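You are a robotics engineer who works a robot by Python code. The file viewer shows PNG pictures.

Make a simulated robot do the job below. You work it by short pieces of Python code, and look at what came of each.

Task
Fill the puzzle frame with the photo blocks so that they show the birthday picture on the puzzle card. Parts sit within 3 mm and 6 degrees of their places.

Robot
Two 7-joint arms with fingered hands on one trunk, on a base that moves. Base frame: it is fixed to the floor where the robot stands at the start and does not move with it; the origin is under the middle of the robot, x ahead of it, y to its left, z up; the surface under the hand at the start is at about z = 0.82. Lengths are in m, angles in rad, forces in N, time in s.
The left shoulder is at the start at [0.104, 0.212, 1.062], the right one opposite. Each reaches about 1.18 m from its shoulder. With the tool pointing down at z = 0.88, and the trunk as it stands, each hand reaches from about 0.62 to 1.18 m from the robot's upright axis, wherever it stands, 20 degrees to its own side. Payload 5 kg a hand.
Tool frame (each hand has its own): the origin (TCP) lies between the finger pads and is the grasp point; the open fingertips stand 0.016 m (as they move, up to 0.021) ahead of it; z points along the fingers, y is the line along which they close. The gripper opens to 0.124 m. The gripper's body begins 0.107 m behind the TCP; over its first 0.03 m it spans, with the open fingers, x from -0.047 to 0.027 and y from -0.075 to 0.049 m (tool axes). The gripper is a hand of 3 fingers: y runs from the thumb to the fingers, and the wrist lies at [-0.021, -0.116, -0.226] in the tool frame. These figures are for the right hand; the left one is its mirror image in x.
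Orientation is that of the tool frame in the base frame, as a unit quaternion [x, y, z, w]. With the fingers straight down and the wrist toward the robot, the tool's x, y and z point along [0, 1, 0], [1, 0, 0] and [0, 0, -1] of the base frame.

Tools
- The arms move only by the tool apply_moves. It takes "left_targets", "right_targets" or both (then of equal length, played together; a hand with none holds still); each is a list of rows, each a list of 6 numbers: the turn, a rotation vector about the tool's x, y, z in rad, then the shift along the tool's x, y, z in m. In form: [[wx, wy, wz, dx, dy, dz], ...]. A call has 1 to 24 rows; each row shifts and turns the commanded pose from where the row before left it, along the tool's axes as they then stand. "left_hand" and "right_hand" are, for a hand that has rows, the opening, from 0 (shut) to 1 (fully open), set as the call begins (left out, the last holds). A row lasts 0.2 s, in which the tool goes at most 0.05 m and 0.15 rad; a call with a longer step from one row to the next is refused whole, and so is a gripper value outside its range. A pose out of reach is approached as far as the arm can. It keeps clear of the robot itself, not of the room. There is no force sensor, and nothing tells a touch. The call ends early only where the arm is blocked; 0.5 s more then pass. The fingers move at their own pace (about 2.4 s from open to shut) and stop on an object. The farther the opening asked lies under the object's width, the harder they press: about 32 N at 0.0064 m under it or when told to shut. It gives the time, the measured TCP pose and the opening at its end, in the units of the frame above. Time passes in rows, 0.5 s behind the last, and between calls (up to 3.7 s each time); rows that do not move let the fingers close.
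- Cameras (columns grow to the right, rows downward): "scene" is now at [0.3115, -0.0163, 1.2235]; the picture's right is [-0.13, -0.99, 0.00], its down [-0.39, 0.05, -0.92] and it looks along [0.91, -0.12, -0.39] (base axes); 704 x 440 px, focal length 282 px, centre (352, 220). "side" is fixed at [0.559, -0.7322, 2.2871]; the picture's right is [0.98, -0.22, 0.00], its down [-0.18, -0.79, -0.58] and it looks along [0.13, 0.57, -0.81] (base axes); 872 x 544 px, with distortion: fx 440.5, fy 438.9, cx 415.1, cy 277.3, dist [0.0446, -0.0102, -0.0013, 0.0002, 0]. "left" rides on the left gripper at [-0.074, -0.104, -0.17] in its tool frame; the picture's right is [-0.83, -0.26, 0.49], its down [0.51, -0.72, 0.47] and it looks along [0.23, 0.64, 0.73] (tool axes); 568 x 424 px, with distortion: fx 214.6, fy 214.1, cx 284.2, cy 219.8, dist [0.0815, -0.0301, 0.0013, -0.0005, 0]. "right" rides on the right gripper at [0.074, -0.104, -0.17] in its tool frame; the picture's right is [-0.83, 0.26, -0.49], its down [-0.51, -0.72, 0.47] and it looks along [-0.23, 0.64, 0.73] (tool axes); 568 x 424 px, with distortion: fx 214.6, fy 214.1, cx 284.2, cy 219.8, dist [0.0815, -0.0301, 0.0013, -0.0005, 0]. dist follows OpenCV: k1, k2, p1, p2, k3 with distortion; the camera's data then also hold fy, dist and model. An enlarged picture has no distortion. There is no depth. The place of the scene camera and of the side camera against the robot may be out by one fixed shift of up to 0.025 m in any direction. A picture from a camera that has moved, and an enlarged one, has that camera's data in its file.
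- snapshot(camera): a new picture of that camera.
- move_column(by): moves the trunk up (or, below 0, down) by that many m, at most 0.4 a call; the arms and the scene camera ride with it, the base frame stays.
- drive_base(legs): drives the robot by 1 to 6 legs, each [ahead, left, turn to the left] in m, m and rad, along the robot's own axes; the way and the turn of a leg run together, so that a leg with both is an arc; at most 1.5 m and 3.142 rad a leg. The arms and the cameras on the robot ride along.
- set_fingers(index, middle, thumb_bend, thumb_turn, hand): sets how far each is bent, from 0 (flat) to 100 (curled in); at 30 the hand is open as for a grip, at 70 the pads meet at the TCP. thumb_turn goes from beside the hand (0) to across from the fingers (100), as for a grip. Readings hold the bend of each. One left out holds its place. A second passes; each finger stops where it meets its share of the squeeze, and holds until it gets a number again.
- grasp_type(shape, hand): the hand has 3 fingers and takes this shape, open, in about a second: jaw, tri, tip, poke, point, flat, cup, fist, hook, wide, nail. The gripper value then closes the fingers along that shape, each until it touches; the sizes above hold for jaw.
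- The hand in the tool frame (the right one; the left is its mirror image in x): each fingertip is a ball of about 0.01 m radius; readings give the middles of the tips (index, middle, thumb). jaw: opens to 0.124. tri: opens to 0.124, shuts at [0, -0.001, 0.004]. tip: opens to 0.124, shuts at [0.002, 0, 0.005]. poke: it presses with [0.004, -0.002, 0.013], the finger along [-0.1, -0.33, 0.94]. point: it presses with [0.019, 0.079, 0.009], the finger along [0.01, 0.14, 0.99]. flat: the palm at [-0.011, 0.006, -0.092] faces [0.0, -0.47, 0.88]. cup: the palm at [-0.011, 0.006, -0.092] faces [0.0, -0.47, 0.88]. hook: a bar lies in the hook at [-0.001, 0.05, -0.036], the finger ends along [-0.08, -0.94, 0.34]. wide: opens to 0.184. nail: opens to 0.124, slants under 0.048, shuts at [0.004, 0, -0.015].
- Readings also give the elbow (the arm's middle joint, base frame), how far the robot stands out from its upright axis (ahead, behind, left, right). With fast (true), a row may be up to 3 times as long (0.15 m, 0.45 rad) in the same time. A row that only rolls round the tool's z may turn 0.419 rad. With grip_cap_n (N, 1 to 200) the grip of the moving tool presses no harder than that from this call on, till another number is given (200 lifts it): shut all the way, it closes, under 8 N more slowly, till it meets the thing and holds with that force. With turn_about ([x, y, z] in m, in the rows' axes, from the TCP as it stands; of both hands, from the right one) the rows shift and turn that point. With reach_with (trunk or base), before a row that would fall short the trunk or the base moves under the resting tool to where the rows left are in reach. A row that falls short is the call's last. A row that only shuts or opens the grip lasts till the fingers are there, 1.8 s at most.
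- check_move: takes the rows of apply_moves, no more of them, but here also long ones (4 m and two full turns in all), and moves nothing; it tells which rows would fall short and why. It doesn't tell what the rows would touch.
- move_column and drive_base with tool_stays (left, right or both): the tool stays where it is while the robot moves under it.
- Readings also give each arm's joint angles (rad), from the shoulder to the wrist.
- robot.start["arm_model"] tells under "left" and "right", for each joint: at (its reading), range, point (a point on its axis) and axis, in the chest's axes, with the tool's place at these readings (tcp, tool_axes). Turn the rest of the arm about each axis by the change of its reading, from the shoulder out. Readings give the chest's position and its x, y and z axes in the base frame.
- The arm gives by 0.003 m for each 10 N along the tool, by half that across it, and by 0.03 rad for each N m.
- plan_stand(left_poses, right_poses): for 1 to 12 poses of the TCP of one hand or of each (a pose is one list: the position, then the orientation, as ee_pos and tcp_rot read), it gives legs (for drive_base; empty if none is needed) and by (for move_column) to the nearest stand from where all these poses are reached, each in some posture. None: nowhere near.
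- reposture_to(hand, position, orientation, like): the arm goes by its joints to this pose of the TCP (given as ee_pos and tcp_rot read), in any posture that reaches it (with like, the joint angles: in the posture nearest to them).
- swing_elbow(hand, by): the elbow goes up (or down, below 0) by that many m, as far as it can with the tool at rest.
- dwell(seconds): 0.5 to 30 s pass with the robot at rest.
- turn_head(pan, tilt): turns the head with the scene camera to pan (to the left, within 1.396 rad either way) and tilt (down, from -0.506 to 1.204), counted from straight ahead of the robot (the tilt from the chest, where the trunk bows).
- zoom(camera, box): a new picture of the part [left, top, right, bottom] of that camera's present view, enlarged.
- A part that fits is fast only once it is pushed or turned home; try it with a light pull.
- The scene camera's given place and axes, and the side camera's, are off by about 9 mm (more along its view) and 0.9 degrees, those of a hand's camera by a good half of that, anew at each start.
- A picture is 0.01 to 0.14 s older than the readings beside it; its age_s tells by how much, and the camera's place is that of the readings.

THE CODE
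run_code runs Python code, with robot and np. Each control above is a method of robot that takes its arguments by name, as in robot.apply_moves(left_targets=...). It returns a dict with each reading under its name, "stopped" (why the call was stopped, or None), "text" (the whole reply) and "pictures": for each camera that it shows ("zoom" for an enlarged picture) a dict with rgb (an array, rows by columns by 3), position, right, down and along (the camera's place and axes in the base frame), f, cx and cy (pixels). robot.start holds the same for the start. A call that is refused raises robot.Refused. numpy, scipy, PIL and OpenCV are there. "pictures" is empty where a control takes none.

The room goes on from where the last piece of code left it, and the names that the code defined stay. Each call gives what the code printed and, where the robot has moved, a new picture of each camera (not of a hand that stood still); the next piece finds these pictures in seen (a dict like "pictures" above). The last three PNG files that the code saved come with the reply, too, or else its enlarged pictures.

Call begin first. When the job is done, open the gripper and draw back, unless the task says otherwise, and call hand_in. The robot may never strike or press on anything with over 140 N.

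Request:
begin()

```text
The code runs in /workdir/runs/start0.
time_s: 0.0
left_ee_pos: [0.6784, 0.2567, 1.1453]
left_tcp_rot: [0.706, 0.708, 0.0, 0.0]
left_grip_width: 0.1236
left_shape: jaw
left_bend: [30.0, 30.0, 30.0, 97.0]
left_fingertips: [[-0.0083, 0.0713, 0.0044], [0.0168, 0.0714, 0.0048], [0.0, -0.0716, 0.0017]]
left_joint angles: [2.11, 0.855, -0.654, 2.004, 1.232, -2.011, 0.848]
left_elbow: [0.4348, 0.5589, 1.0563]
right_ee_pos: [0.7304, -0.3689, 1.148]
right_tcp_rot: [0.707, 0.708, -0.001, 0.0]
right_grip_width: 0.1235
right_shape: jaw
right_bend: [30.0, 30.0, 30.0, 97.0]
right_fingertips: [[0.009, 0.0707, 0.0032], [-0.016, 0.072, 0.0051], [0.0005, -0.0715, 0.0029]]
right_joint angles: [0.325, 2.168, 0.632, 1.813, 1.812, -1.094, 0.627]
right_elbow: [0.2215, -0.5941, 1.3238]
trunk travel left (down, up): [-0.25, 0.313]
robot x, y, heading: [-0.0032, -0.0024, -0.003]
stands out: [0.826, 0.3, 0.655, 0.691]
chest position: [0.0886, -0.0, 1.0732]
chest axes: [[0.7945, 0.0, -0.6072], [0.0, 1.0, 0.0], [0.6072, 0.0, 0.7945]]
head pan, tilt: [-0.127, 0.405]
at 0 s; pictures: scene, right, left, side
```

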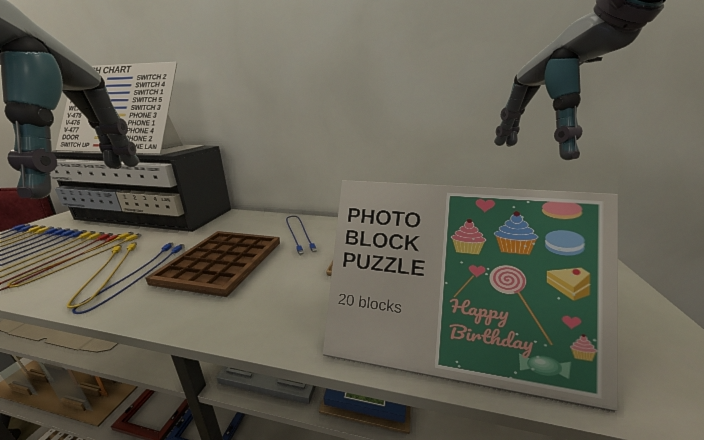

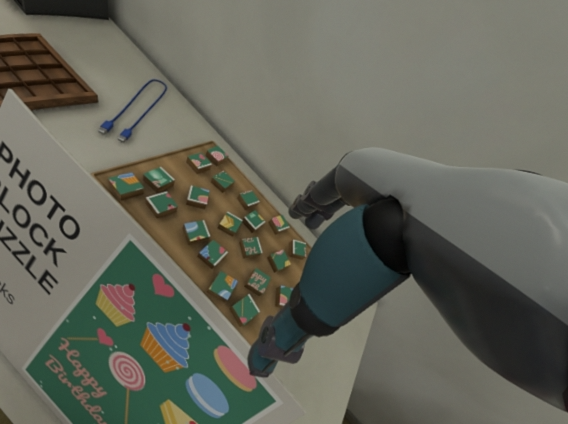

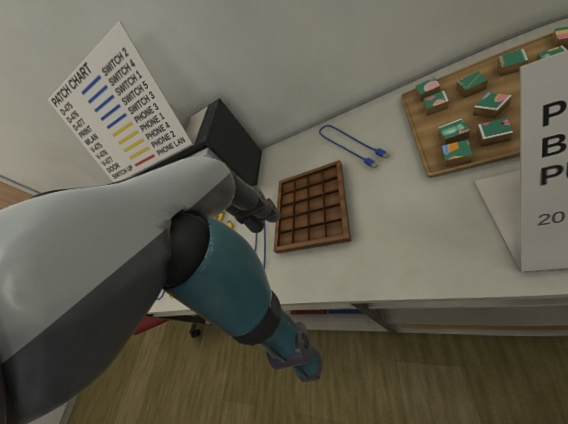

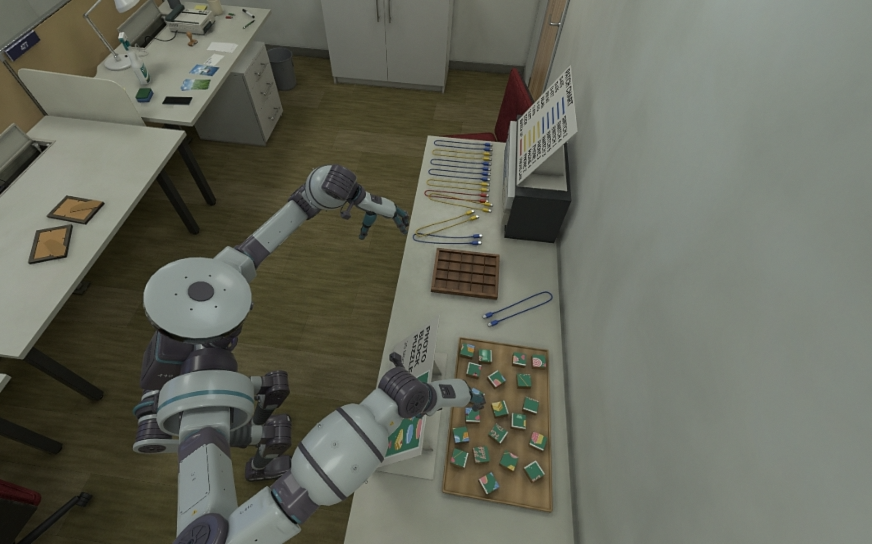

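```python
import numpy as np, cv2
from PIL import Image
print(robot.start.keys())
for k,v in robot.start['pictures'].items():
    print(k,{kk:(vv if kk!='rgb' else vv.shape) for kk,vv in v.items()})
print(robot.start['arm_model'])
z1=robot.zoom(camera='scene',box=[420,180,630,410])
z2=robot.zoom(camera='side',box=[430,330,570,520])
z3=robot.zoom(camera='side',box=[415,230,525,310])
for z in (z1,z2,z3):
    v=z['pictures']['zoom'];print({kk:(vv if kk!='rgb' else vv.shape) for kk,vv in v.items()})
print(z1['text'])
```

```text
dict_keys(['stopped', 'text', 'time_s', 'left_ee_pos', 'left_tcp_rot', 'left_grip_width', 'left_shape', 'left_bend', 'left_fingertips', 'left_joint angles', 'left_elbow', 'right_ee_pos', 'right_tcp_rot', 'right_grip_width', 'right_shape', 'right_bend', 'right_fingertips', 'right_joint angles', 'right_elbow', 'trunk travel left (down, up)', 'robot x, y, heading', 'stands out', 'chest position', 'chest axes', 'head pan, tilt', 'pictures', 'arm_model'])
scene {'position': array([ 0.3115, -0.0163,  1.2235]), 'right': array([-0.1278, -0.9918,  0.    ]), 'down': array([-0.3901,  0.0503, -0.9194]), 'along': array([ 0.9119, -0.1175, -0.3933]), 'f': 282.1, 'cx': 352.0, 'cy': 220.0, 'age_s': 0.052, 'rgb': (440, 704, 3)}
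right {'position': array([ 0.6271, -0.2953,  1.3173]), 'right': array([ 0.2604, -0.8304,  0.4926]), 'down': array([-0.7214, -0.5064, -0.4724]), 'along': array([ 0.6417, -0.2323, -0.7309]), 'f': 214.6, 'cx': 284.2, 'cy': 219.8, 'fy': 214.1, 'dist': array([ 0.0815, -0.0301,  0.0013, -0.0005,  0.    ]), 'model': 'radial', 'age_s': 0.049, 'rgb': (424, 568, 3)}
left {'position': array([0.5768, 0.1823, 1.3144]), 'right': array([-0.2622, -0.8303, -0.4918]), 'down': array([-0.7209,  0.5073, -0.4722]), 'along': array([ 0.6415,  0.2308, -0.7316]), 'f': 214.6, 'cx': 284.2, 'cy': 219.8, 'fy': 214.1, 'dist': array([ 0.0815, -0.0301,  0.0013, -0.0005,  0.    ]), 'model': 'radial', 'age_s': 0.032, 'rgb': (424, 568, 3)}
side {'position': array([ 0.559 , -0.7322,  2.2871]), 'right': array([ 0.9761, -0.2174,  0.    ]), 'down': array([-0.1769, -0.7941, -0.5815]), 'along': array([ 0.1264,  0.5676, -0.8135]), 'f': 440.5, 'cx': 415.1, 'cy': 277.3, 'fy': 438.9, 'dist': array([ 0.0446, -0.0102, -0.0013,  0.0002,  0.    ]), 'model': 'radial', 'age_s': 0.054, 'rgb': (544, 872, 3)}
{'left': {'at': [2.11063, 0.85573, -0.65415, 2.00381, 1.23273, -2.0101, 0.84823], 'range': [[-1.15192, 2.96706], [-0.40143, 2.56563], [-2.56563, 2.56563], [0.03491, 2.51327], [-2.86234, 2.86234], [-2.00713, 2.00713], [-3.00197, 3.00197]], 'point': [[0.02, 0.1279, 0.0], [0.02, 0.2117, 0.0], [0.1007, 0.3201, 0.0484], [0.2885, 0.5586, 0.1942], [0.2715, 0.4813, 0.3166], [0.1969, 0.2774, 0.524], [0.2499, 0.2774, 0.5092]], 'axis': [[0.0, -1.0, 0.0], [-0.514, 0.0, 0.8578], [-0.5624, -0.7551, -0.337], [0.8268, -0.5203, -0.2139], [0.2485, 0.679, -0.6908], [-0.2018, -0.6612, -0.7225], [-0.9631, 0.0, 0.2691]], 'slides': [False, False, False, False, False, False, False], 'tcp': [0.4258, 0.2561, 0.4152], 'tool_axes': [[0.0, 1.0, 0.0001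], [0.7945, 0.0, 0.6073], [0.6073, 0.0001, -0.7945]]}, 'right': {'at': [0.32393, 2.16822, 0.63129, 1.8141, 1.81095, -1.0945, 0.62727], 'range': [[-1.15192, 2.96706], [-0.40143, 2.56563], [-2.56563, 2.56563], [0.03491, 2.51327], [-2.86234, 2.86234], [-2.00713, 2.00713], [-3.00197, 3.00197]], 'point': [[0.02, -0.128, 0.0], [0.02, -0.2117, 0.0], [-0.0057, -0.3304, 0.0765], [-0.0438, -0.5953, 0.281], [0.045, -0.5476, 0.3863], [0.2358, -0.391, 0.5574], [0.2887, -0.3911, 0.5426]], 'axis': [[0.0, -1.0, 0.0], [-0.948, 0.0, -0.3183], [-0.179, -0.8268, 0.5333], [-0.7719, 0.4541, 0.4449], [0.6352, 0.5214, 0.5698], [0.1575, -0.8097, 0.5653], [0.9632, -0.0002, -0.2687]], 'slides': [False, False, False, False, False, False, False], 'tcp': [0.4647, -0.3698, 0.4486], 'tool_axes': [[0.0003, 1.0, 0.0], [0.7943, -0.0002, 0.6075], [0.6075, -0.0002, -0.7943]]}}
{'position': array([ 0.3115, -0.0163,  1.2235]), 'right': array([-0.1278, -0.9918,  0.    ]), 'down': array([-0.3901,  0.0503, -0.9194]), 'along': array([ 0.9119, -0.1175, -0.3933]), 'f': 539.7, 'cx': 30.6, 'cy': 76.5, 'age_s': 0.052, 'rgb': (440, 704, 3)}
{'position': array([ 0.559 , -0.7322,  2.2871]), 'right': array([ 0.9761, -0.2174,  0.    ]), 'down': array([-0.1769, -0.7941, -0.5815]), 'along': array([ 0.1264,  0.5676, -0.8135]), 'f': 1274.3, 'cx': 191.9, 'cy': -152.4, 'age_s': 0.054, 'rgb': (545, 872, 3)}
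{'position': array([ 0.559 , -0.7322,  2.2871]), 'right': array([ 0.9761, -0.2174,  0.    ]), 'down': array([-0.1769, -0.7941, -0.5815]), 'along': array([ 0.1264,  0.5676, -0.8135]), 'f': 2992.0, 'cx': 64.1, 'cy': 321.9, 'age_s': 0.054, 'rgb': (545, 872, 3)}
1.91 times; it has an f, cx and cy of its own
at 0 s; pictures: 002_zoom.png, 003_zoom.png, 004_zoom.png
```

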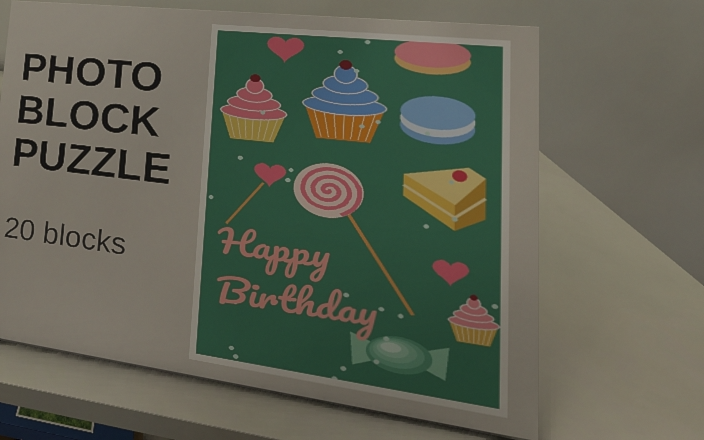

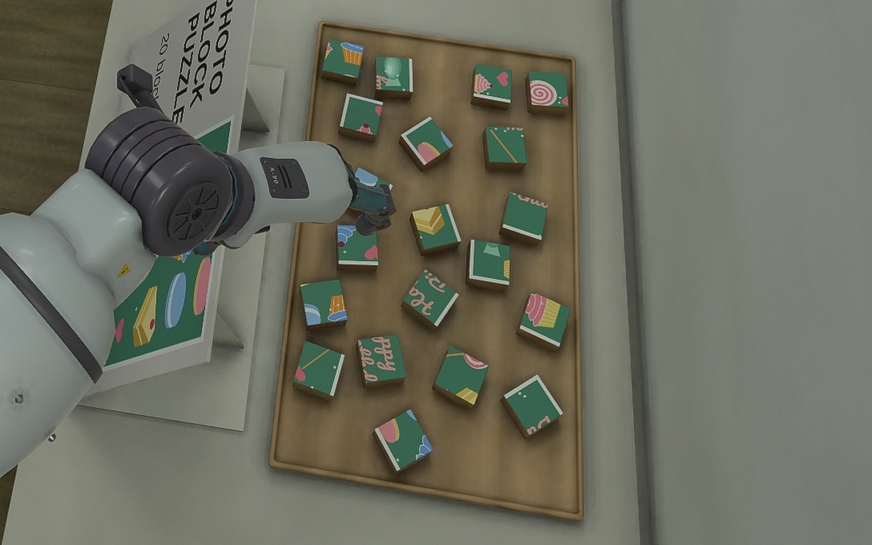

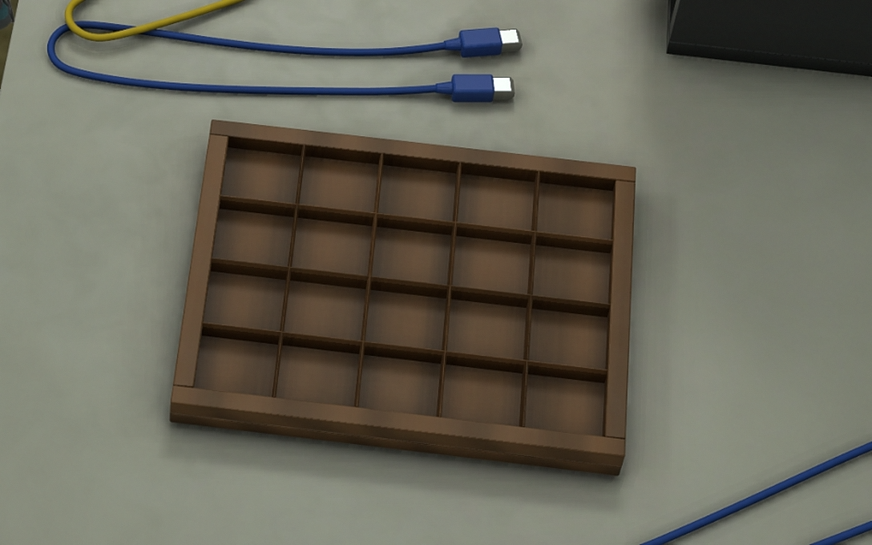

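```python
from scipy.spatial.transform import Rotation as Rot
def cam_R(c): return np.array([c['right'],c['down'],c['along']])
def ray(c,uv):
    uv=np.atleast_2d(np.array(uv,float))
    fx=c['f'];fy=c.get('fy',fx)
    if 'dist' in c and c['dist'] is not None:
        K=np.array([[fx,0,c['cx']],[0,fy,c['cy']],[0,0,1]])
        n=cv2.undistortPointsIter(uv.reshape(-1,1,2),K,np.array(c['dist'],float),None,None,(3,50,1e-9)).reshape(-1,2)
    else:
        n=np.c_[(uv[:,0]-c['cx'])/fx,(uv[:,1]-c['cy'])/fy]
    d=np.c_[n,np.ones(len(n))]@cam_R(c)
    return d/np.linalg.norm(d,axis=1,keepdims=True)
def onz(c,uv,z):
    d=ray(c,uv);p=np.array(c['position'])
    return p+d*((z-p[2])/d[:,2])[:,None]
def proj(c,P):
    P=np.atleast_2d(np.array(P,float));q=(P-np.array(c['position']))@cam_R(c).T
    x=q[:,0]/q[:,2];y=q[:,1]/q[:,2]
    if 'dist' in c and c['dist'] is not None:
        k1,k2,p1,p2,k3=c['dist'];r2=x*x+y*y;s=1+k1*r2+k2*r2*r2+k3*r2**3
        x,y=x*s+2*p1*x*y+p2*(r2+2*x*x),y*s+p1*(r2+2*y*y)+2*p2*x*y
    return np.c_[c['f']*x+c['cx'],c.get('fy',c['f'])*y+c['cy']]
def tri(cs,uvs):
    A=np.zeros((3,3));b=np.zeros(3);L=[]
    for c,uv in zip(cs,uvs):
        d=ray(c,uv)[0];M=np.eye(3)-np.outer(d,d);A+=M;b+=M@np.array(c['position']);L.append((M,np.array(c['position'])))
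    P=np.linalg.solve(A,b)
    return P,[float(np.linalg.norm(M@(P-p))) for M,p in L]
np.set_printoptions(precision=4,suppress=True,linewidth=160)
S0=robot.start['pictures']
c3=z3['pictures']['zoom'];c2=z2['pictures']['zoom']
for z in (0.82,0.84):
    print(z,onz(c3,[(211,120),(636,167),(624,452),(171,402)],z))
    print(onz(c2,[(320,22),(576,59),(582,518),(271,466)],z))
print(tri([c3,S0['scene'],S0['left']],[(171,402),(226,290),(351,238)]))
print(tri([c3,S0['scene'],S0['left']],[(624,452),(280,237),(340,160)]))
print('card',[tri([S0['scene'],S0['side']],[a,b]) for a,b in [((342,180),(438,314)),((618,193),(422,456))]])
a=robot.zoom(camera='scene',box=[435,188,610,298])
b=robot.zoom(camera='scene',box=[430,290,605,400])
```

```text
0.82 [[0.9119 0.4246 0.82  ]
 [1.1623 0.3299 0.82  ]
 [1.0861 0.129  0.82  ]
 [0.836  0.2208 0.82  ]]
[[ 0.8881 -0.0142  0.82  ]
 [ 1.1898 -0.1351  0.82  ]
 [ 0.9943 -0.6231  0.82  ]
 [ 0.6944 -0.5063  0.82  ]]
0.84 [[0.9071 0.4089 0.84  ]
 [1.154  0.3155 0.84  ]
 [1.0789 0.1173 0.84  ]
 [0.8322 0.2079 0.84  ]]
[[ 0.8836 -0.024   0.84  ]
 [ 1.1812 -0.1433  0.84  ]
 [ 0.9884 -0.6245  0.84  ]
 [ 0.6926 -0.5093  0.84  ]]
(array([0.8268, 0.1895, 0.8579]), [0.005824699327733506, 0.0062507017802861725, 0.002801528886416759])
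(array([1.0711, 0.1031, 0.8539]), [0.005520217882938283, 0.005012192589870457, 0.0033332178950433527])
card [(array([ 0.7825, -0.0581,  1.0971]), [0.0018648258187425998, 0.0018648258187426653]), (array([ 0.6442, -0.4525,  1.0974]), [0.007296298418422749, 0.007296298418422716])]
at 0 s; pictures: 005_zoom.png, 006_zoom.png
```

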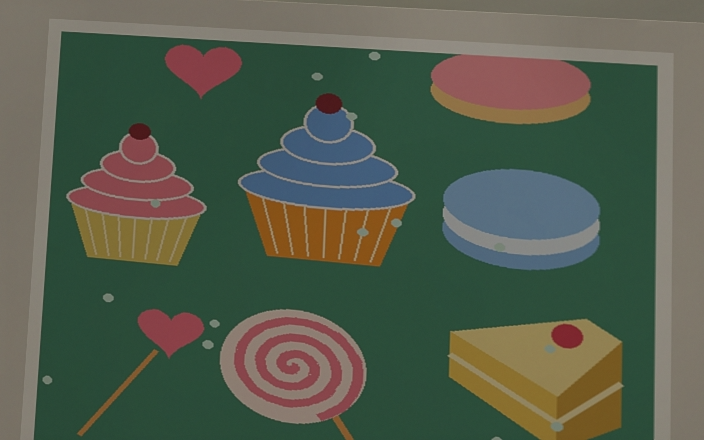

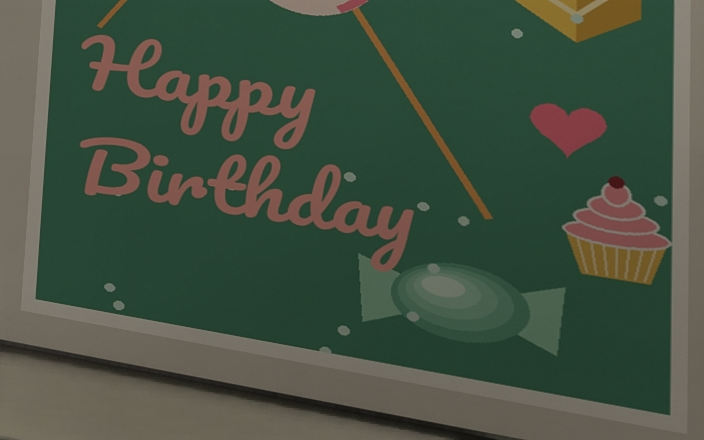

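```python
c1=z1['pictures']['zoom']
cor=np.array([(212,24),(510.5,41),(506.5,416.5),(189,358.5)],float)
# use sharper zooms
ca=a['pictures']['zoom'];cb=b['pictures']['zoom']
def conv(cf,ct,uv):
    d=ray(cf,uv);return proj(ct,np.array(ct['position'])+d)
corA=np.array([(50,19),(673.5,53)]);corB=np.array([(686,432),(21,309)])
cor=np.r_[conv(ca,c1,corA),conv(cb,c1,corB)];print(cor)
W,H=800,1000
dst=np.float32([(0,0),(W,0),(W,H),(0,H)])
def warp(c):
    src=np.float32(conv(c1,c,cor));M=cv2.getPerspectiveTransform(src,dst)
    return cv2.warpPerspective(c['rgb'],M,(W,H),flags=cv2.INTER_CUBIC),cv2.warpPerspective(np.ones(c['rgb'].shape[:2],np.uint8),M,(W,H))
card,_=warp(c1)
for c in (ca,cb):
    im,m=warp(c);m=cv2.erode(m,np.ones((9,9),np.uint8))>0;card[m]=im[m]
card=np.clip(card*1.7,0,255).astype(np.uint8)
g=card.copy()
for i in range(1,4):cv2.line(g,(i*200,0),(i*200,H),(0,0,0),2)
for j in range(1,5):cv2.line(g,(0,j*200),(W,j*200),(0,0,0),2)
Image.fromarray(g).save('card.png')
t1=robot.zoom(camera='side',box=[440,335,560,410])
t2=robot.zoom(camera='side',box=[440,385,560,460])
t3=robot.zoom(camera='side',box=[440,435,560,510])
Image.fromarray(np.vstack([t['pictures']['zoom']['rgb'] for t in (t1,t2,t3)])).save('tray.png')
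```

```text
[[212.3226  24.3451]
 [510.4934  40.5947]
 [506.9085 416.9662]
 [188.8831 358.1515]]
at 0 s; pictures: card.png, tray.png
```

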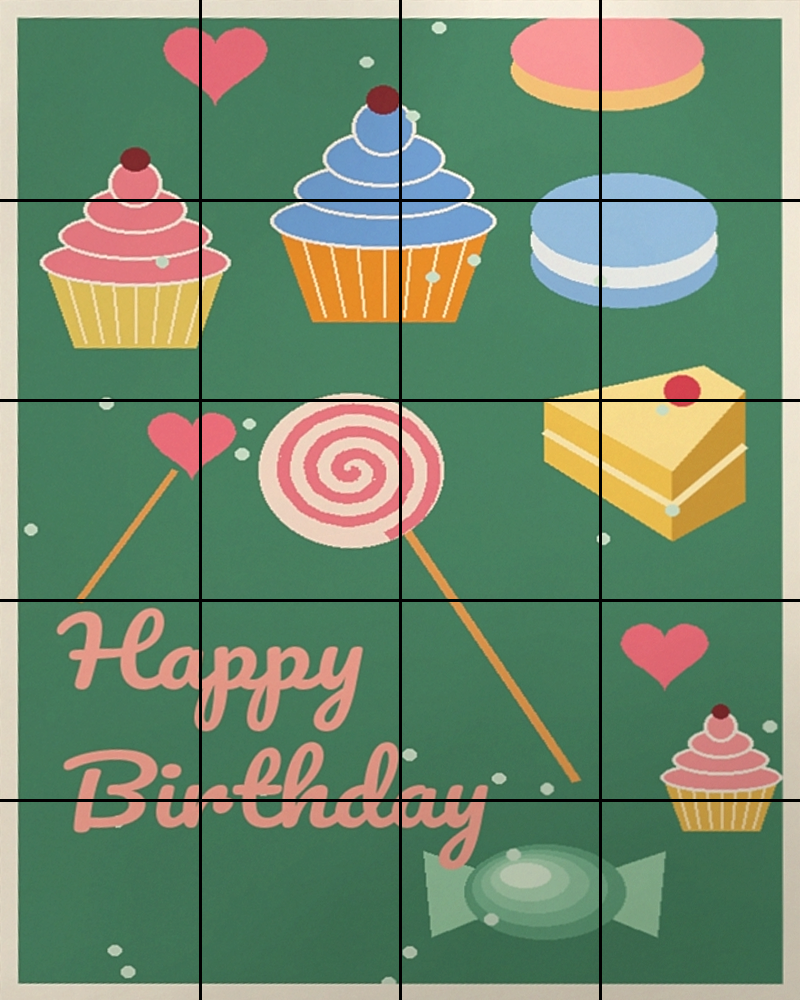

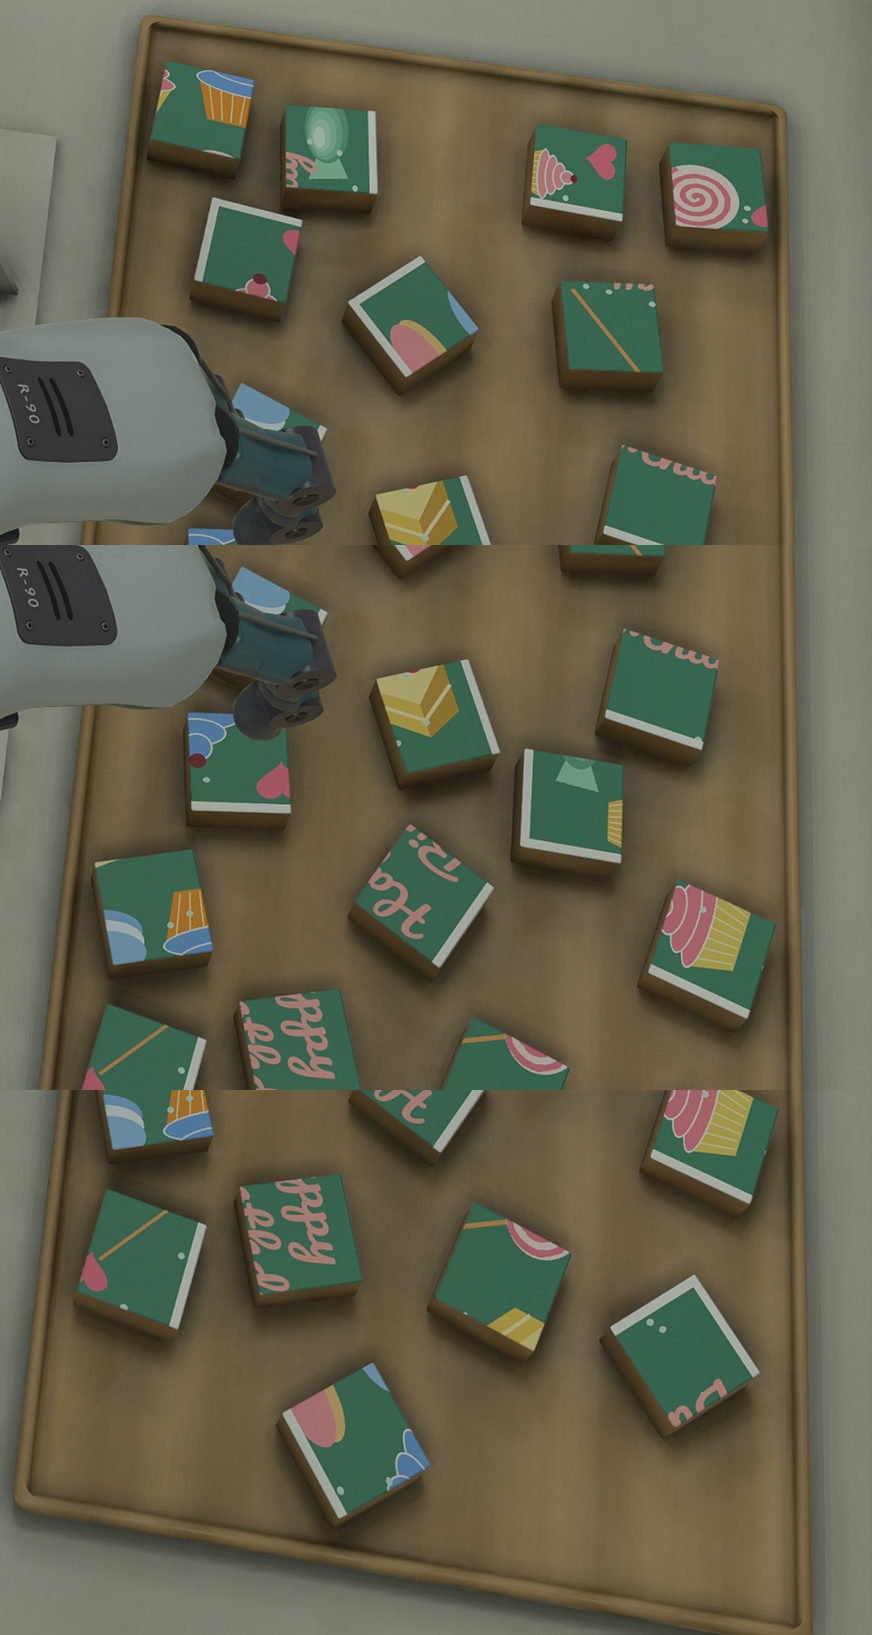

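```python
import time
sd=S0['side']
print('front edge',onz(sd,[(427,136),(345,543)],0.82))
print('back edge',onz(sd,[(556,245),(574,543)],0.82))
print('card base',onz(c2,[(285,68),(244,430),(78,406)],0.82))
za=robot.zoom(camera='side',box=[340,300,480,490])
zb=robot.zoom(camera='left',box=[250,140,380,270])
zc=robot.zoom(camera='left',box=[400,60,530,190])
print(zb['text'])
```

```text
front edge [[ 1.0483  1.1759  0.82  ]
 [ 0.3915 -0.5714  0.82  ]]
back edge [[ 1.4153  0.3267  0.82  ]
 [ 1.0232 -0.7098  0.82  ]]
card base [[ 0.8272 -0.0671  0.82  ]
 [ 0.6752 -0.4661  0.82  ]
 [ 0.5063 -0.4039  0.82  ]]
3.26 times; it has an f, cx and cy of its own
at 0 s; pictures: 010_zoom.png, 011_zoom.png, 012_zoom.png
```

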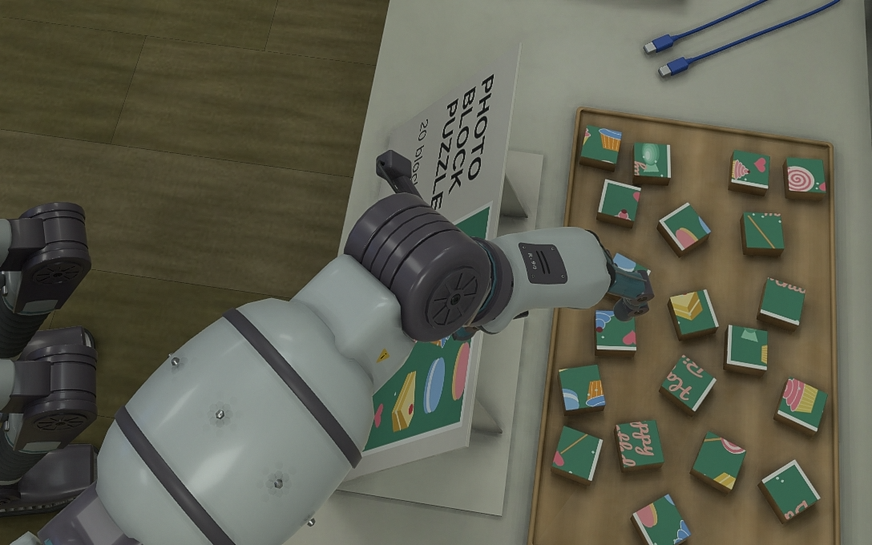

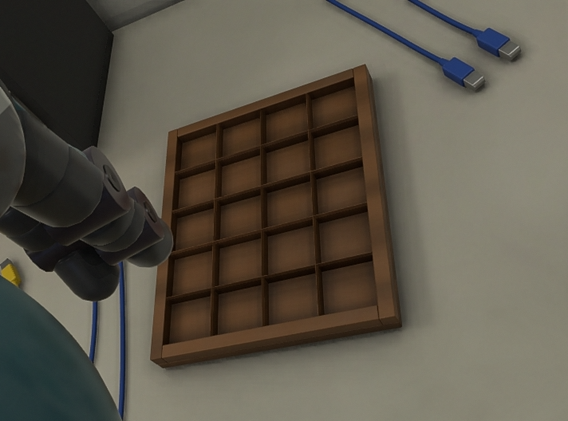

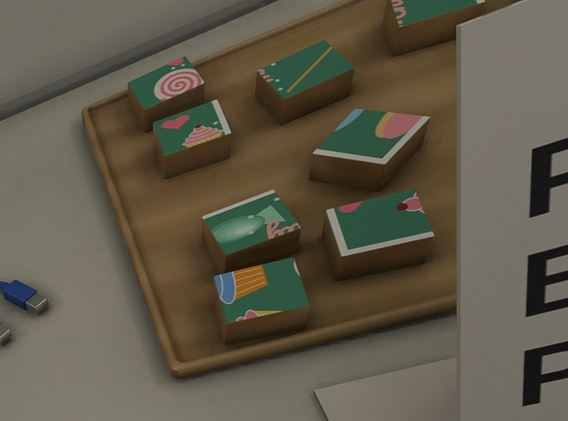

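```python
import pickle,os
ST={'r':robot.start}
LOG=[]
def upd(r):
    ST['r']=r
    if r.get('stopped'): print('STOPPED:',r['stopped'])
    return r
def pose(h,r=None):
    r=r or ST['r']
    return np.array(r[h+'_ee_pos'],float),Rot.from_quat(r[h+'_tcp_rot']).as_matrix()
def rows_between(p0,R0,p1,R1,step=0.04,astep=0.12,n=None):
    w=Rot.from_matrix(R0.T@R1).as_rotvec()
    if n is None: n=int(max(1,np.ceil(np.linalg.norm(p1-p0)/step-1e-9),np.ceil(np.linalg.norm(w)/astep-1e-9)))
    rows=[];R=R0
    for i in range(n):
        rows.append([*(w/n),*(R.T@((p1-p0)/n))]);R=R@Rot.from_rotvec(w/n).as_matrix()
    return [[float(x) for x in r] for r in rows]
def show(r=None):
    r=r or ST['r']
    for k,v in r.items():
        if k not in('pictures','text','arm_model'):print(k,v)
up=[[0,0,0,0,0,-0.04]]*3
r=upd(robot.apply_moves(left_targets=up,right_targets=up));show()
r=upd(robot.move_column(by=0.15));show()
r=upd(robot.move_column(by=0.15));show()
```

```text
stopped None
time_s 1.3
left_ee_pos [0.6786, 0.2532, 1.2657]
left_tcp_rot [0.706, 0.708, 0.0, -0.001]
left_grip_width 0.1237
left_shape jaw
left_bend [30.0, 30.0, 30.0, 97.0]
left_fingertips [[-0.0083, 0.0713, 0.0044], [0.0168, 0.0714, 0.0048], [0.0, -0.0716, 0.0017]]
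left_joint angles [2.45, 0.829, -0.857, 1.796, 1.368, -2.012, 0.822]
left_elbow [0.4338, 0.5455, 1.1654]
right_ee_pos [0.7318, -0.3681, 1.2683]
right_tcp_rot [0.707, 0.708, -0.001, 0.0]
right_grip_width 0.1238
right_shape jaw
right_bend [30.0, 30.0, 30.0, 97.0]
right_fingertips [[0.009, 0.0707, 0.0032], [-0.016, 0.072, 0.0051], [0.0005, -0.0715, 0.0029]]
right_joint angles [0.346, 2.272, 0.717, 1.606, 1.969, -1.232, 0.499]
right_elbow [0.2268, -0.5611, 1.369]
left joints allow a turn about the tool's z of [2.094, -0.698]
right joints allow a turn about the tool's z of [1.571, -1.92]
trunk travel left (down, up) [-0.25, 0.313]
robot x, y, heading [-0.0032, -0.0024, -0.003]
stands out [0.827, 0.3, 0.643, 0.657]
chest position [0.0868, -0.0004, 1.0771]
chest axes [[0.7965, 0.0, -0.6046], [0.0, 1.0, 0.0], [0.6046, 0.0, 0.7965]]
head pan, tilt [-0.127, 0.405]
stopped None
time_s 3.8
left_ee_pos [0.6794, 0.2563, 1.4135]
left_tcp_rot [0.707, 0.707, -0.001, -0.003]
left_grip_width 0.1237
left_shape jaw
left_bend [30.0, 30.0, 30.0, 97.0]
left_fingertips [[-0.0083, 0.0713, 0.0044], [0.0168, 0.0714, 0.0048], [0.0, -0.0716, 0.0017]]
left_joint angles [2.316, 0.789, -0.85, 1.719, 1.319, -2.012, 0.768]
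left_elbow [0.4208, 0.5333, 1.3093]
right_ee_pos [0.7304, -0.3693, 1.4177]
right_tcp_rot [0.707, 0.707, -0.001, -0.002]
right_grip_width 0.1238
right_shape jaw
right_bend [30.0, 30.0, 30.0, 97.0]
right_fingertips [[0.009, 0.0707, 0.0032], [-0.016, 0.072, 0.0051], [0.0005, -0.0715, 0.0029]]
right_joint angles [0.178, 2.32, 0.714, 1.524, 2.004, -1.218, 0.454]
right_elbow [0.2181, -0.546, 1.5182]
trunk travel left (down, up) [-0.4, 0.163]
robot x, y, heading [-0.0031, -0.0024, -0.003]
stands out [0.827, 0.271, 0.629, 0.641]
chest position [0.0618, -0.0005, 1.2141]
chest axes [[0.8682, 0.0001, -0.4963], [0.0, 1.0, 0.0001], [0.4963, -0.0001, 0.8682]]
head pan, tilt [-0.127, 0.405]
stopped None
time_s 6.2
left_ee_pos [0.6839, 0.2567, 1.5634]
left_tcp_rot [0.707, 0.707, -0.001, -0.001]
left_grip_width 0.1237
left_shape jaw
left_bend [30.0, 30.0, 30.0, 97.0]
left_fingertips [[-0.0083, 0.0713, 0.0044], [0.0168, 0.0714, 0.0048], [0.0, -0.0716, 0.0017]]
left_joint angles [1.881, 0.689, -0.764, 1.593, 1.152, -2.005, 0.648]
left_elbow [0.3955, 0.4927, 1.4454]
right_ee_pos [0.7338, -0.3693, 1.5646]
right_tcp_rot [0.707, 0.708, -0.001, -0.002]
right_grip_width 0.1238
right_shape jaw
right_bend [30.0, 30.0, 30.0, 97.0]
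right_fingertips [[0.009, 0.0707, 0.0032], [-0.016, 0.072, 0.0051], [0.0005, -0.0715, 0.0029]]
right_joint angles [-0.278, 2.405, 0.709, 1.377, 2.051, -1.154, 0.386]
right_elbow [0.2043, -0.5171, 1.6876]
trunk travel left (down, up) [-0.55, 0.013]
robot x, y, heading [-0.003, -0.0024, -0.003]
stands out [0.83, 0.26, 0.594, 0.609]
chest position [0.0008, -0.0001, 1.3708]
chest axes [[0.984, 0.0, -0.178], [0.0, 1.0, 0.0], [0.178, 0.0, 0.984]]
head pan, tilt [-0.127, 0.405]
at 6 s; pictures: scene, right, left, side
```

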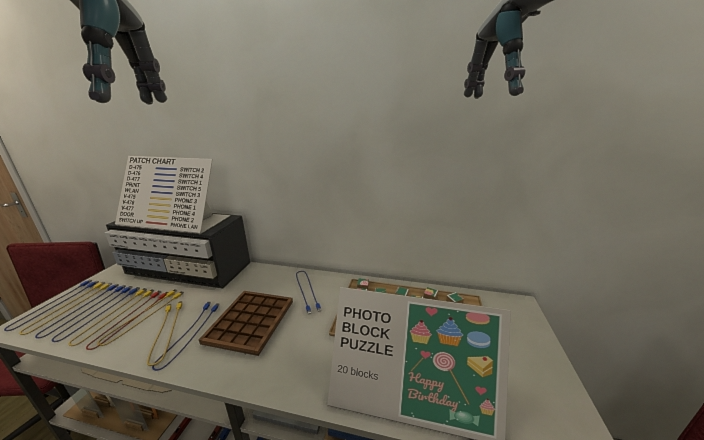

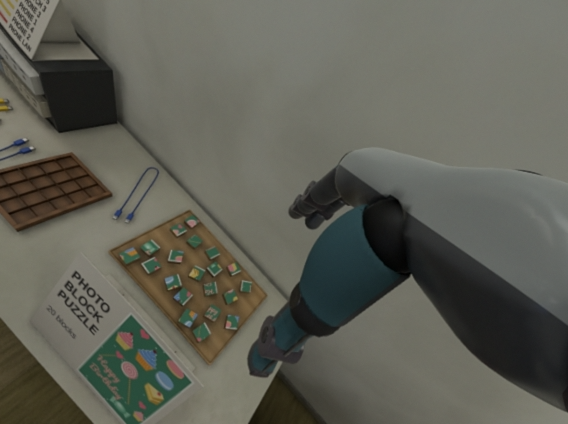

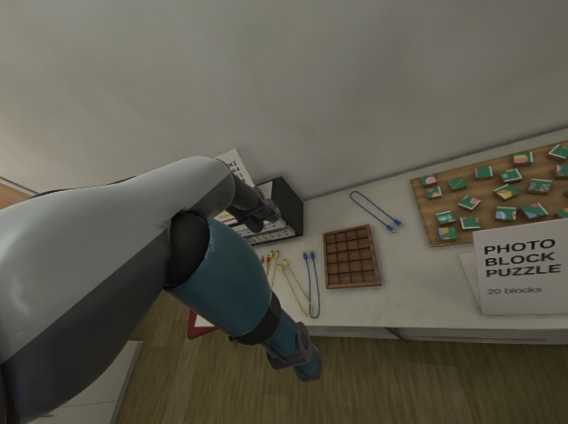

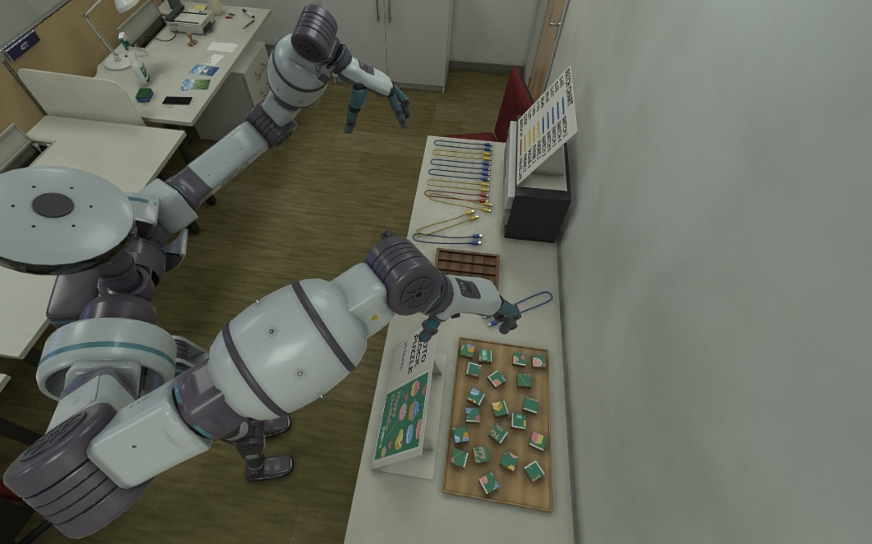

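```python
def Z(cam,box):
    return robot.zoom(camera=cam,box=[float(x) for x in box])['pictures']['zoom']
TH=np.radians(-20.6)
U=np.array([np.cos(TH),np.sin(TH),0]);V=np.array([-np.sin(TH),np.cos(TH),0]);EZ=np.array([0,0,1.])
RT=np.c_[U,V,EZ]   # table->base
def T2B(p): return np.array(p,float)@RT.T
def B2T(p): return np.array(p,float)@RT
def ortho(cs,u0,u1,v0,v1,z,res=0.0005):
    # image: up=+u, left=+v
    us=np.arange(u1,u0,-res);vs=np.arange(v1,v0,-res)
    vv,uu=np.meshgrid(vs,us)
    P=T2B(np.c_[uu.ravel(),vv.ravel(),np.full(uu.size,z)])
    out=np.zeros((len(us),len(vs),3),np.uint8);best=np.zeros(uu.shape)
    for c in cs:
        q=proj(c,P).astype(np.float32);mx=q[:,0].reshape(uu.shape);my=q[:,1].reshape(uu.shape)
        im=cv2.remap(c['rgb'],mx,my,cv2.INTER_CUBIC)
        hh,ww=c['rgb'].shape[:2]
        w=np.minimum(np.minimum(mx,ww-1-mx),np.minimum(my,hh-1-my))
        m=w>best;out[m]=im[m];best[m]=w[m]
    return out
trayZ=[Z('side',[428,y,573,y+90]) for y in (330,380,430)]
print([ (c['f'],c['rgb'].shape) for c in trayZ])
o=ortho(trayZ,0.80,1.20,-0.28,0.32,0.85)
Image.fromarray(np.clip(o*1.4,0,255).astype(np.uint8)).save('ortho.png')
rz=Z('right',[95,195,285,375])
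Image.fromarray(rz['rgb']).save('rz.png')
cz=Z('side',[350,310,460,490]);Image.fromarray(cz['rgb']).save('cz.png')
```

```text
[(2665.6, (545, 872, 3)), (2668.7, (545, 872, 3)), (2674.7, (545, 872, 3))]
at 6 s; pictures: ortho.png, rz.png, cz.png
```

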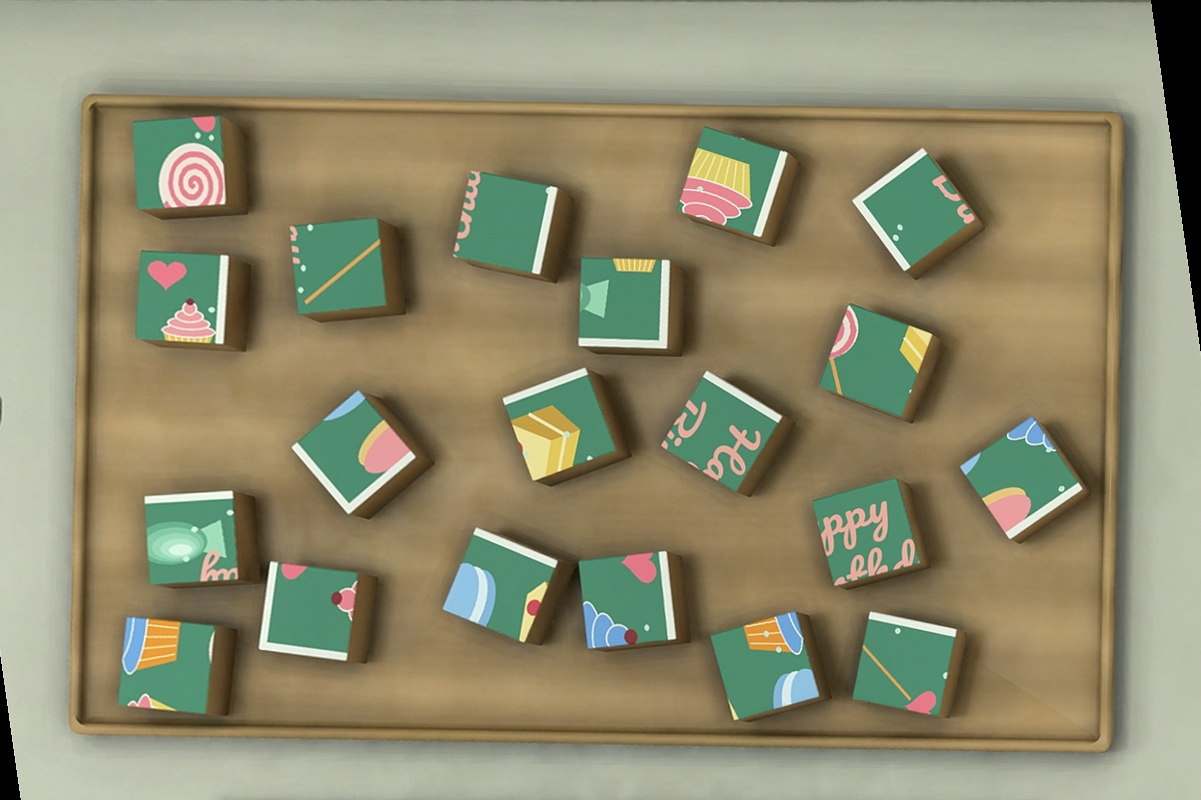

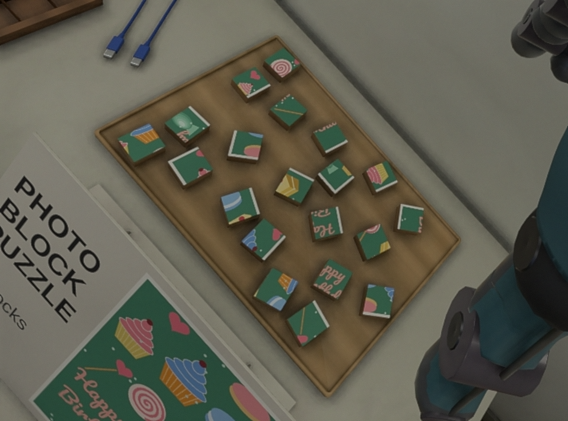

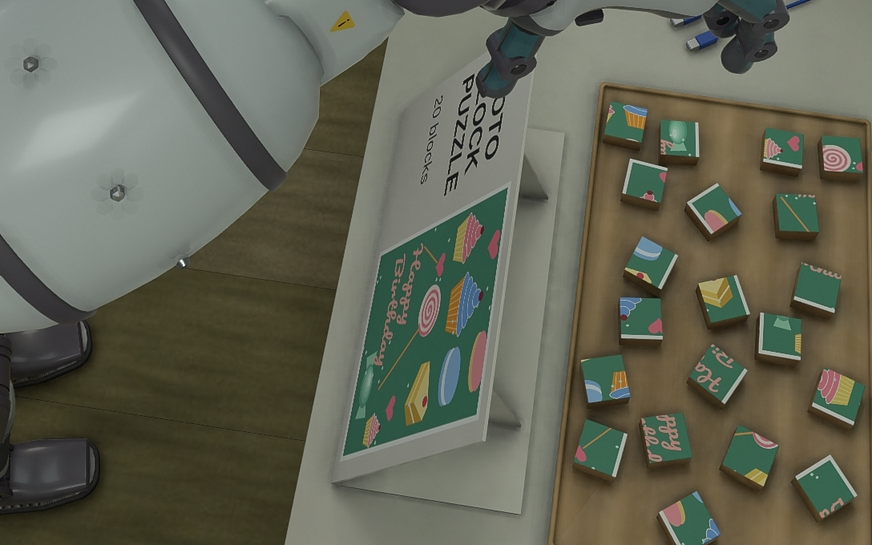

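```python
from scipy.optimize import least_squares, minimize
from scipy import ndimage as ndi
BS=0.045
init={(0,0):(312,611),(0,1):(629,600),(0,2):(1022,480),(0,3):(354,452),(1,0):(735,182),(1,1):(167,665),(1,2):(764,666),(1,3):(500,585),
(2,0):(904,664),(2,1):(180,163),(2,2):(876,360),(2,3):(555,427),(3,0):(721,432),(3,1):(865,531),(3,2):(338,266),(3,3):(182,297),
(4,0):(915,209),(4,1):(505,222),(4,2):(191,538),(4,3):(625,303)}
def tile(k,n=90):
    r,c=k;return cv2.resize(card[r*200:r*200+200,c*200:c*200+200],(n,n),interpolation=cv2.INTER_AREA)
of=o.astype(np.float32)
def patch(img,cx,cy,a,s=90,n=90):
    # a: yaw of picture-up, ccw from ortho up
    g=(np.arange(n)+.5)/n-.5;X,Y=np.meshgrid(g*s,g*s)
    mx=cx+X*np.cos(a)+Y*np.sin(a);my=cy-X*np.sin(a)+Y*np.cos(a)
    return cv2.remap(img,mx.astype(np.float32),my.astype(np.float32),cv2.INTER_LINEAR)
def ncc(a,b):
    a=a[3:-3,3:-3].astype(float);b=b[3:-3,3:-3].astype(float)
    a=a-a.mean((0,1));b=b-b.mean((0,1));return (a*b).sum()/np.sqrt((a*a).sum()*(b*b).sum())
B={};ims=[]
for k,(x,y) in init.items():
    t=cv2.GaussianBlur(tile(k),(0,0),1.0)
    ofb=cv2.GaussianBlur(of,(0,0),1.0)
    sc=[(ncc(t,patch(ofb,x,y,np.radians(a))),a) for a in range(-180,180,3)]
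    a0=max(sc)[1]
    res=minimize(lambda p:-ncc(t,patch(ofb,p[0],p[1],np.radians(p[2]),p[3])),[x,y,a0,90],method='Nelder-Mead',options=dict(initial_simplex=np.array([x,y,a0,90])+np.r_[np.zeros((1,4)),np.eye(4)*2],xatol=.02,fatol=1e-5))
    p=res.x;B[k]=np.array([1.20-p[1]*.0005,0.32-p[0]*.0005,np.radians(p[2])])
    print(k,B[k][:2],round(p[2],1),round(p[3],1),round(-res.fun,3))
mos=np.vstack([np.hstack([patch(of,(0.32-B[r,c][1])/.0005,(1.2-B[r,c][0])/.0005,B[r,c][2],94,160) for c in range(4)]) for r in range(5)])
Image.fromarray(np.clip(mos*1.4,0,255).astype(np.uint8)).save('mos.png')
S1=dict(seen)
print('box',B2T(onz(sd,[(505,237),(555,243)],0.82)))
print('boxtop',[ (B2T(tri([S0['scene'],sd],[a_,b_])[0])) for a_,b_ in [((218,146),(570,191)),((179,156),(515,185)),((177,62),(576,135))]])
print('cardtop',[ (B2T(tri([S0['scene'],cz],[a_,b_])[0])) for a_,b_ in [((618,193),(485,441)),((617,410),(335,483))]])
print('frame',B2T(onz(c3,[(211,120),(636,167),(625,439),(174,385)],0.845)))
print('cable',B2T(onz(sd,[(484,316),(490,324),(551,296),(480,242),(415,236)],0.82)))
```

```text
(0, 0) [0.895  0.1661] 82.3 89.2 0.997
(0, 1) [0.9003 0.0068] -83.9 89.2 0.998
(0, 2) [ 0.9614 -0.1903] -145.4 89.1 0.998
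(0, 3) [0.9742 0.1436] -139.7 88.9 0.997
(1, 0) [ 1.1095 -0.0457] 162.0 89.0 0.998
(1, 1) [0.8678 0.2374] 83.9 89.1 0.996
(1, 2) [ 0.8675 -0.0621] -74.4 89.2 0.998
(1, 3) [0.9079 0.0704] 67.4 89.2 0.998
(2, 0) [ 0.8683 -0.132 ] -102.0 89.2 0.996
(2, 1) [1.119  0.2308] -86.6 89.1 0.998
(2, 2) [ 1.0205 -0.1174] -20.6 89.3 0.998
(2, 3) [0.988  0.0409] 110.1 89.1 0.998
(3, 0) [ 0.9846 -0.0406] -121.5 89.2 0.995
(3, 1) [ 0.9347 -0.1124] 14.9 88.8 0.992
(3, 2) [1.0675 0.1512] -84.6 88.8 0.973
(3, 3) [1.0522 0.2296] -3.7 88.9 0.99
(4, 0) [ 1.0959 -0.1369] -53.6 89.1 0.997
(4, 1) [1.0894 0.0682] 78.3 89.0 0.99
(4, 2) [0.9311 0.2247] -176.6 88.9 0.993
(4, 3) [1.0493 0.0085] -1.9 89.0 0.996
box [[0.9927 0.8196 0.82  ]
 [1.2061 0.8145 0.82  ]]
boxtop [array([1.2029, 0.8288, 1.08  ]), array([0.9978, 0.818 , 1.0855]), array([1.147 , 0.8564, 1.3315])]
cardtop [array([ 0.76  , -0.1956,  1.098 ]), array([ 0.6112, -0.1967,  0.8442])]
frame [[0.7055 0.6978 0.845 ]
 [0.9686 0.6972 0.845 ]
 [0.9683 0.4951 0.845 ]
 [0.7065 0.4961 0.845 ]]
cable [[0.9222 0.4048 0.82  ]
 [0.9465 0.3727 0.82  ]
 [1.1793 0.5343 0.82  ]
 [0.8864 0.776  0.82  ]
 [0.6024 0.7709 0.82  ]]
at 6 s; pictures: mos.png
```

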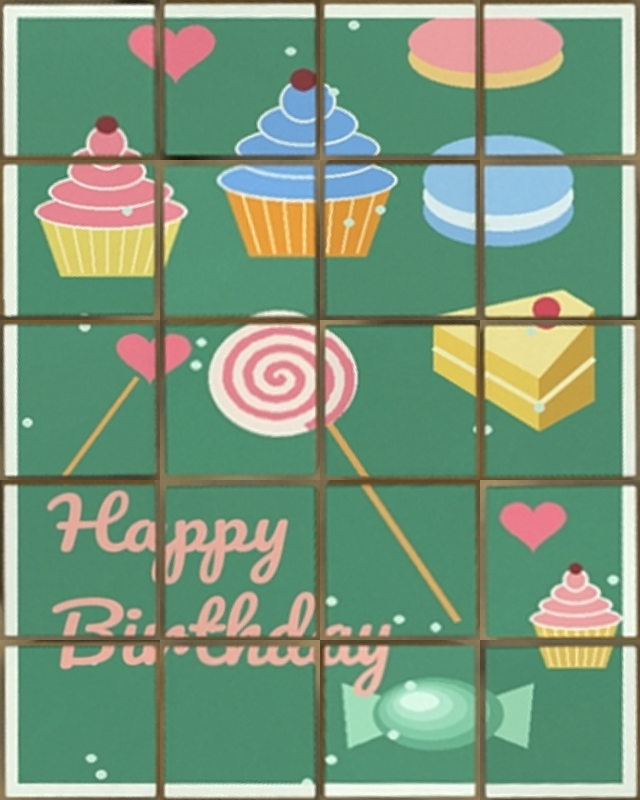

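```python
AM=robot.start['arm_model']
def rotm(a,t): return Rot.from_rotvec(np.array(a)*t).as_matrix()
KIN={}
for h in('left','right'):
    m=AM[h];ax=np.array(m['axis'],float);ax/=np.linalg.norm(ax,axis=1,keepdims=True);pt=np.array(m['point'],float)
    R=np.eye(3);t=np.zeros(3);A0=[];P0=[]
    for i in range(7):
        A0.append(R@ax[i]);P0.append(R@pt[i]+t)
        Ri=rotm(ax[i],-m['at'][i]);ti=pt[i]-Ri@pt[i]
        t=R@ti+t;R=R@Ri
    Rt=R@np.array(m['tool_axes']).T;pt0=R@np.array(m['tcp'])+t
    KIN[h]=dict(A=np.array(A0),P=np.array(P0),Rt=Rot.from_matrix(Rt).as_matrix(),pt=pt0,rng=np.array(m['range']))
    print(h);print(np.c_[A0,P0]);print(Rt,pt0)
def chest(r=None):
    r=r or ST['r'];return np.array(r['chest position'],float),Rot.from_matrix(np.array(r['chest axes'],float).T).as_matrix()
def fk(h,q,ch):
    K=KIN[h];t,R=ch[0].copy(),ch[1].copy();pts=[];axs=[]
    for i in range(7):
        pts.append(R@K['P'][i]+t);axs.append(R@K['A'][i])
        Ri=rotm(K['A'][i],q[i]);t=R@(K['P'][i]-Ri@K['P'][i])+t;R=R@Ri
    return R@K['pt']+t,R@K['Rt'],np.array(pts),np.array(axs)
for h in('left','right'):
    p,R,pts,_=fk(h,ST['r'][h+'_joint angles'],chest());print(p,pose(h)[0],pts[3],ST['r'][h+'_elbow'],R.T@(pts[5]-p))
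```

```text
left
[[ 0.     -1.      0.      0.02    0.1279  0.    ]
 [ 1.      0.      0.      0.02    0.2117  0.    ]
 [-0.     -0.0001  1.      0.02    0.2117 -0.1435]
 [ 0.0001 -1.     -0.0001  0.056   0.2118 -0.4784]
 [-0.0001 -0.      1.      0.0201  0.2118 -0.6197]
 [ 0.     -1.     -0.      0.0201  0.2118 -0.9199]
 [-0.0002  0.0001  1.      0.0201  0.2118 -0.9749]]
[[-0.      0.7988 -0.6016]
 [ 1.      0.0001 -0.    ]
 [-0.     -0.6016 -0.7988]] [-0.0231  0.1905 -1.1697]
right
[[ 0.     -1.      0.      0.02   -0.128   0.    ]
 [-1.      0.     -0.      0.02   -0.2117  0.    ]
 [ 0.0001 -0.     -1.      0.02   -0.2117 -0.1435]
 [ 0.     -1.      0.      0.0559 -0.2118 -0.4784]
 [ 0.0001  0.     -1.      0.02   -0.2117 -0.6197]
 [ 0.0001 -1.      0.      0.02   -0.2117 -0.92  ]
 [ 0.0002  0.     -1.      0.0199 -0.2118 -0.975 ]]
[[-0.0002  0.7987 -0.6017]
 [ 1.      0.0001 -0.0002]
 [-0.0001 -0.6017 -0.7987]] [-0.0233 -0.1904 -1.1698]
[0.6853 0.2555 1.5625] [0.6839 0.2567 1.5634] [0.3988 0.4966 1.4434] [0.3955, 0.4927, 1.4454] [ 0.0213 -0.1158 -0.2254]
[ 0.7354 -0.3695  1.5661] [ 0.7338 -0.3693  1.5646] [ 0.2082 -0.5158  1.6874] [0.2043, -0.5171, 1.6876] [-0.0213 -0.1157 -0.2255]
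at 6 s; pictures: none, as the robot has not moved
```

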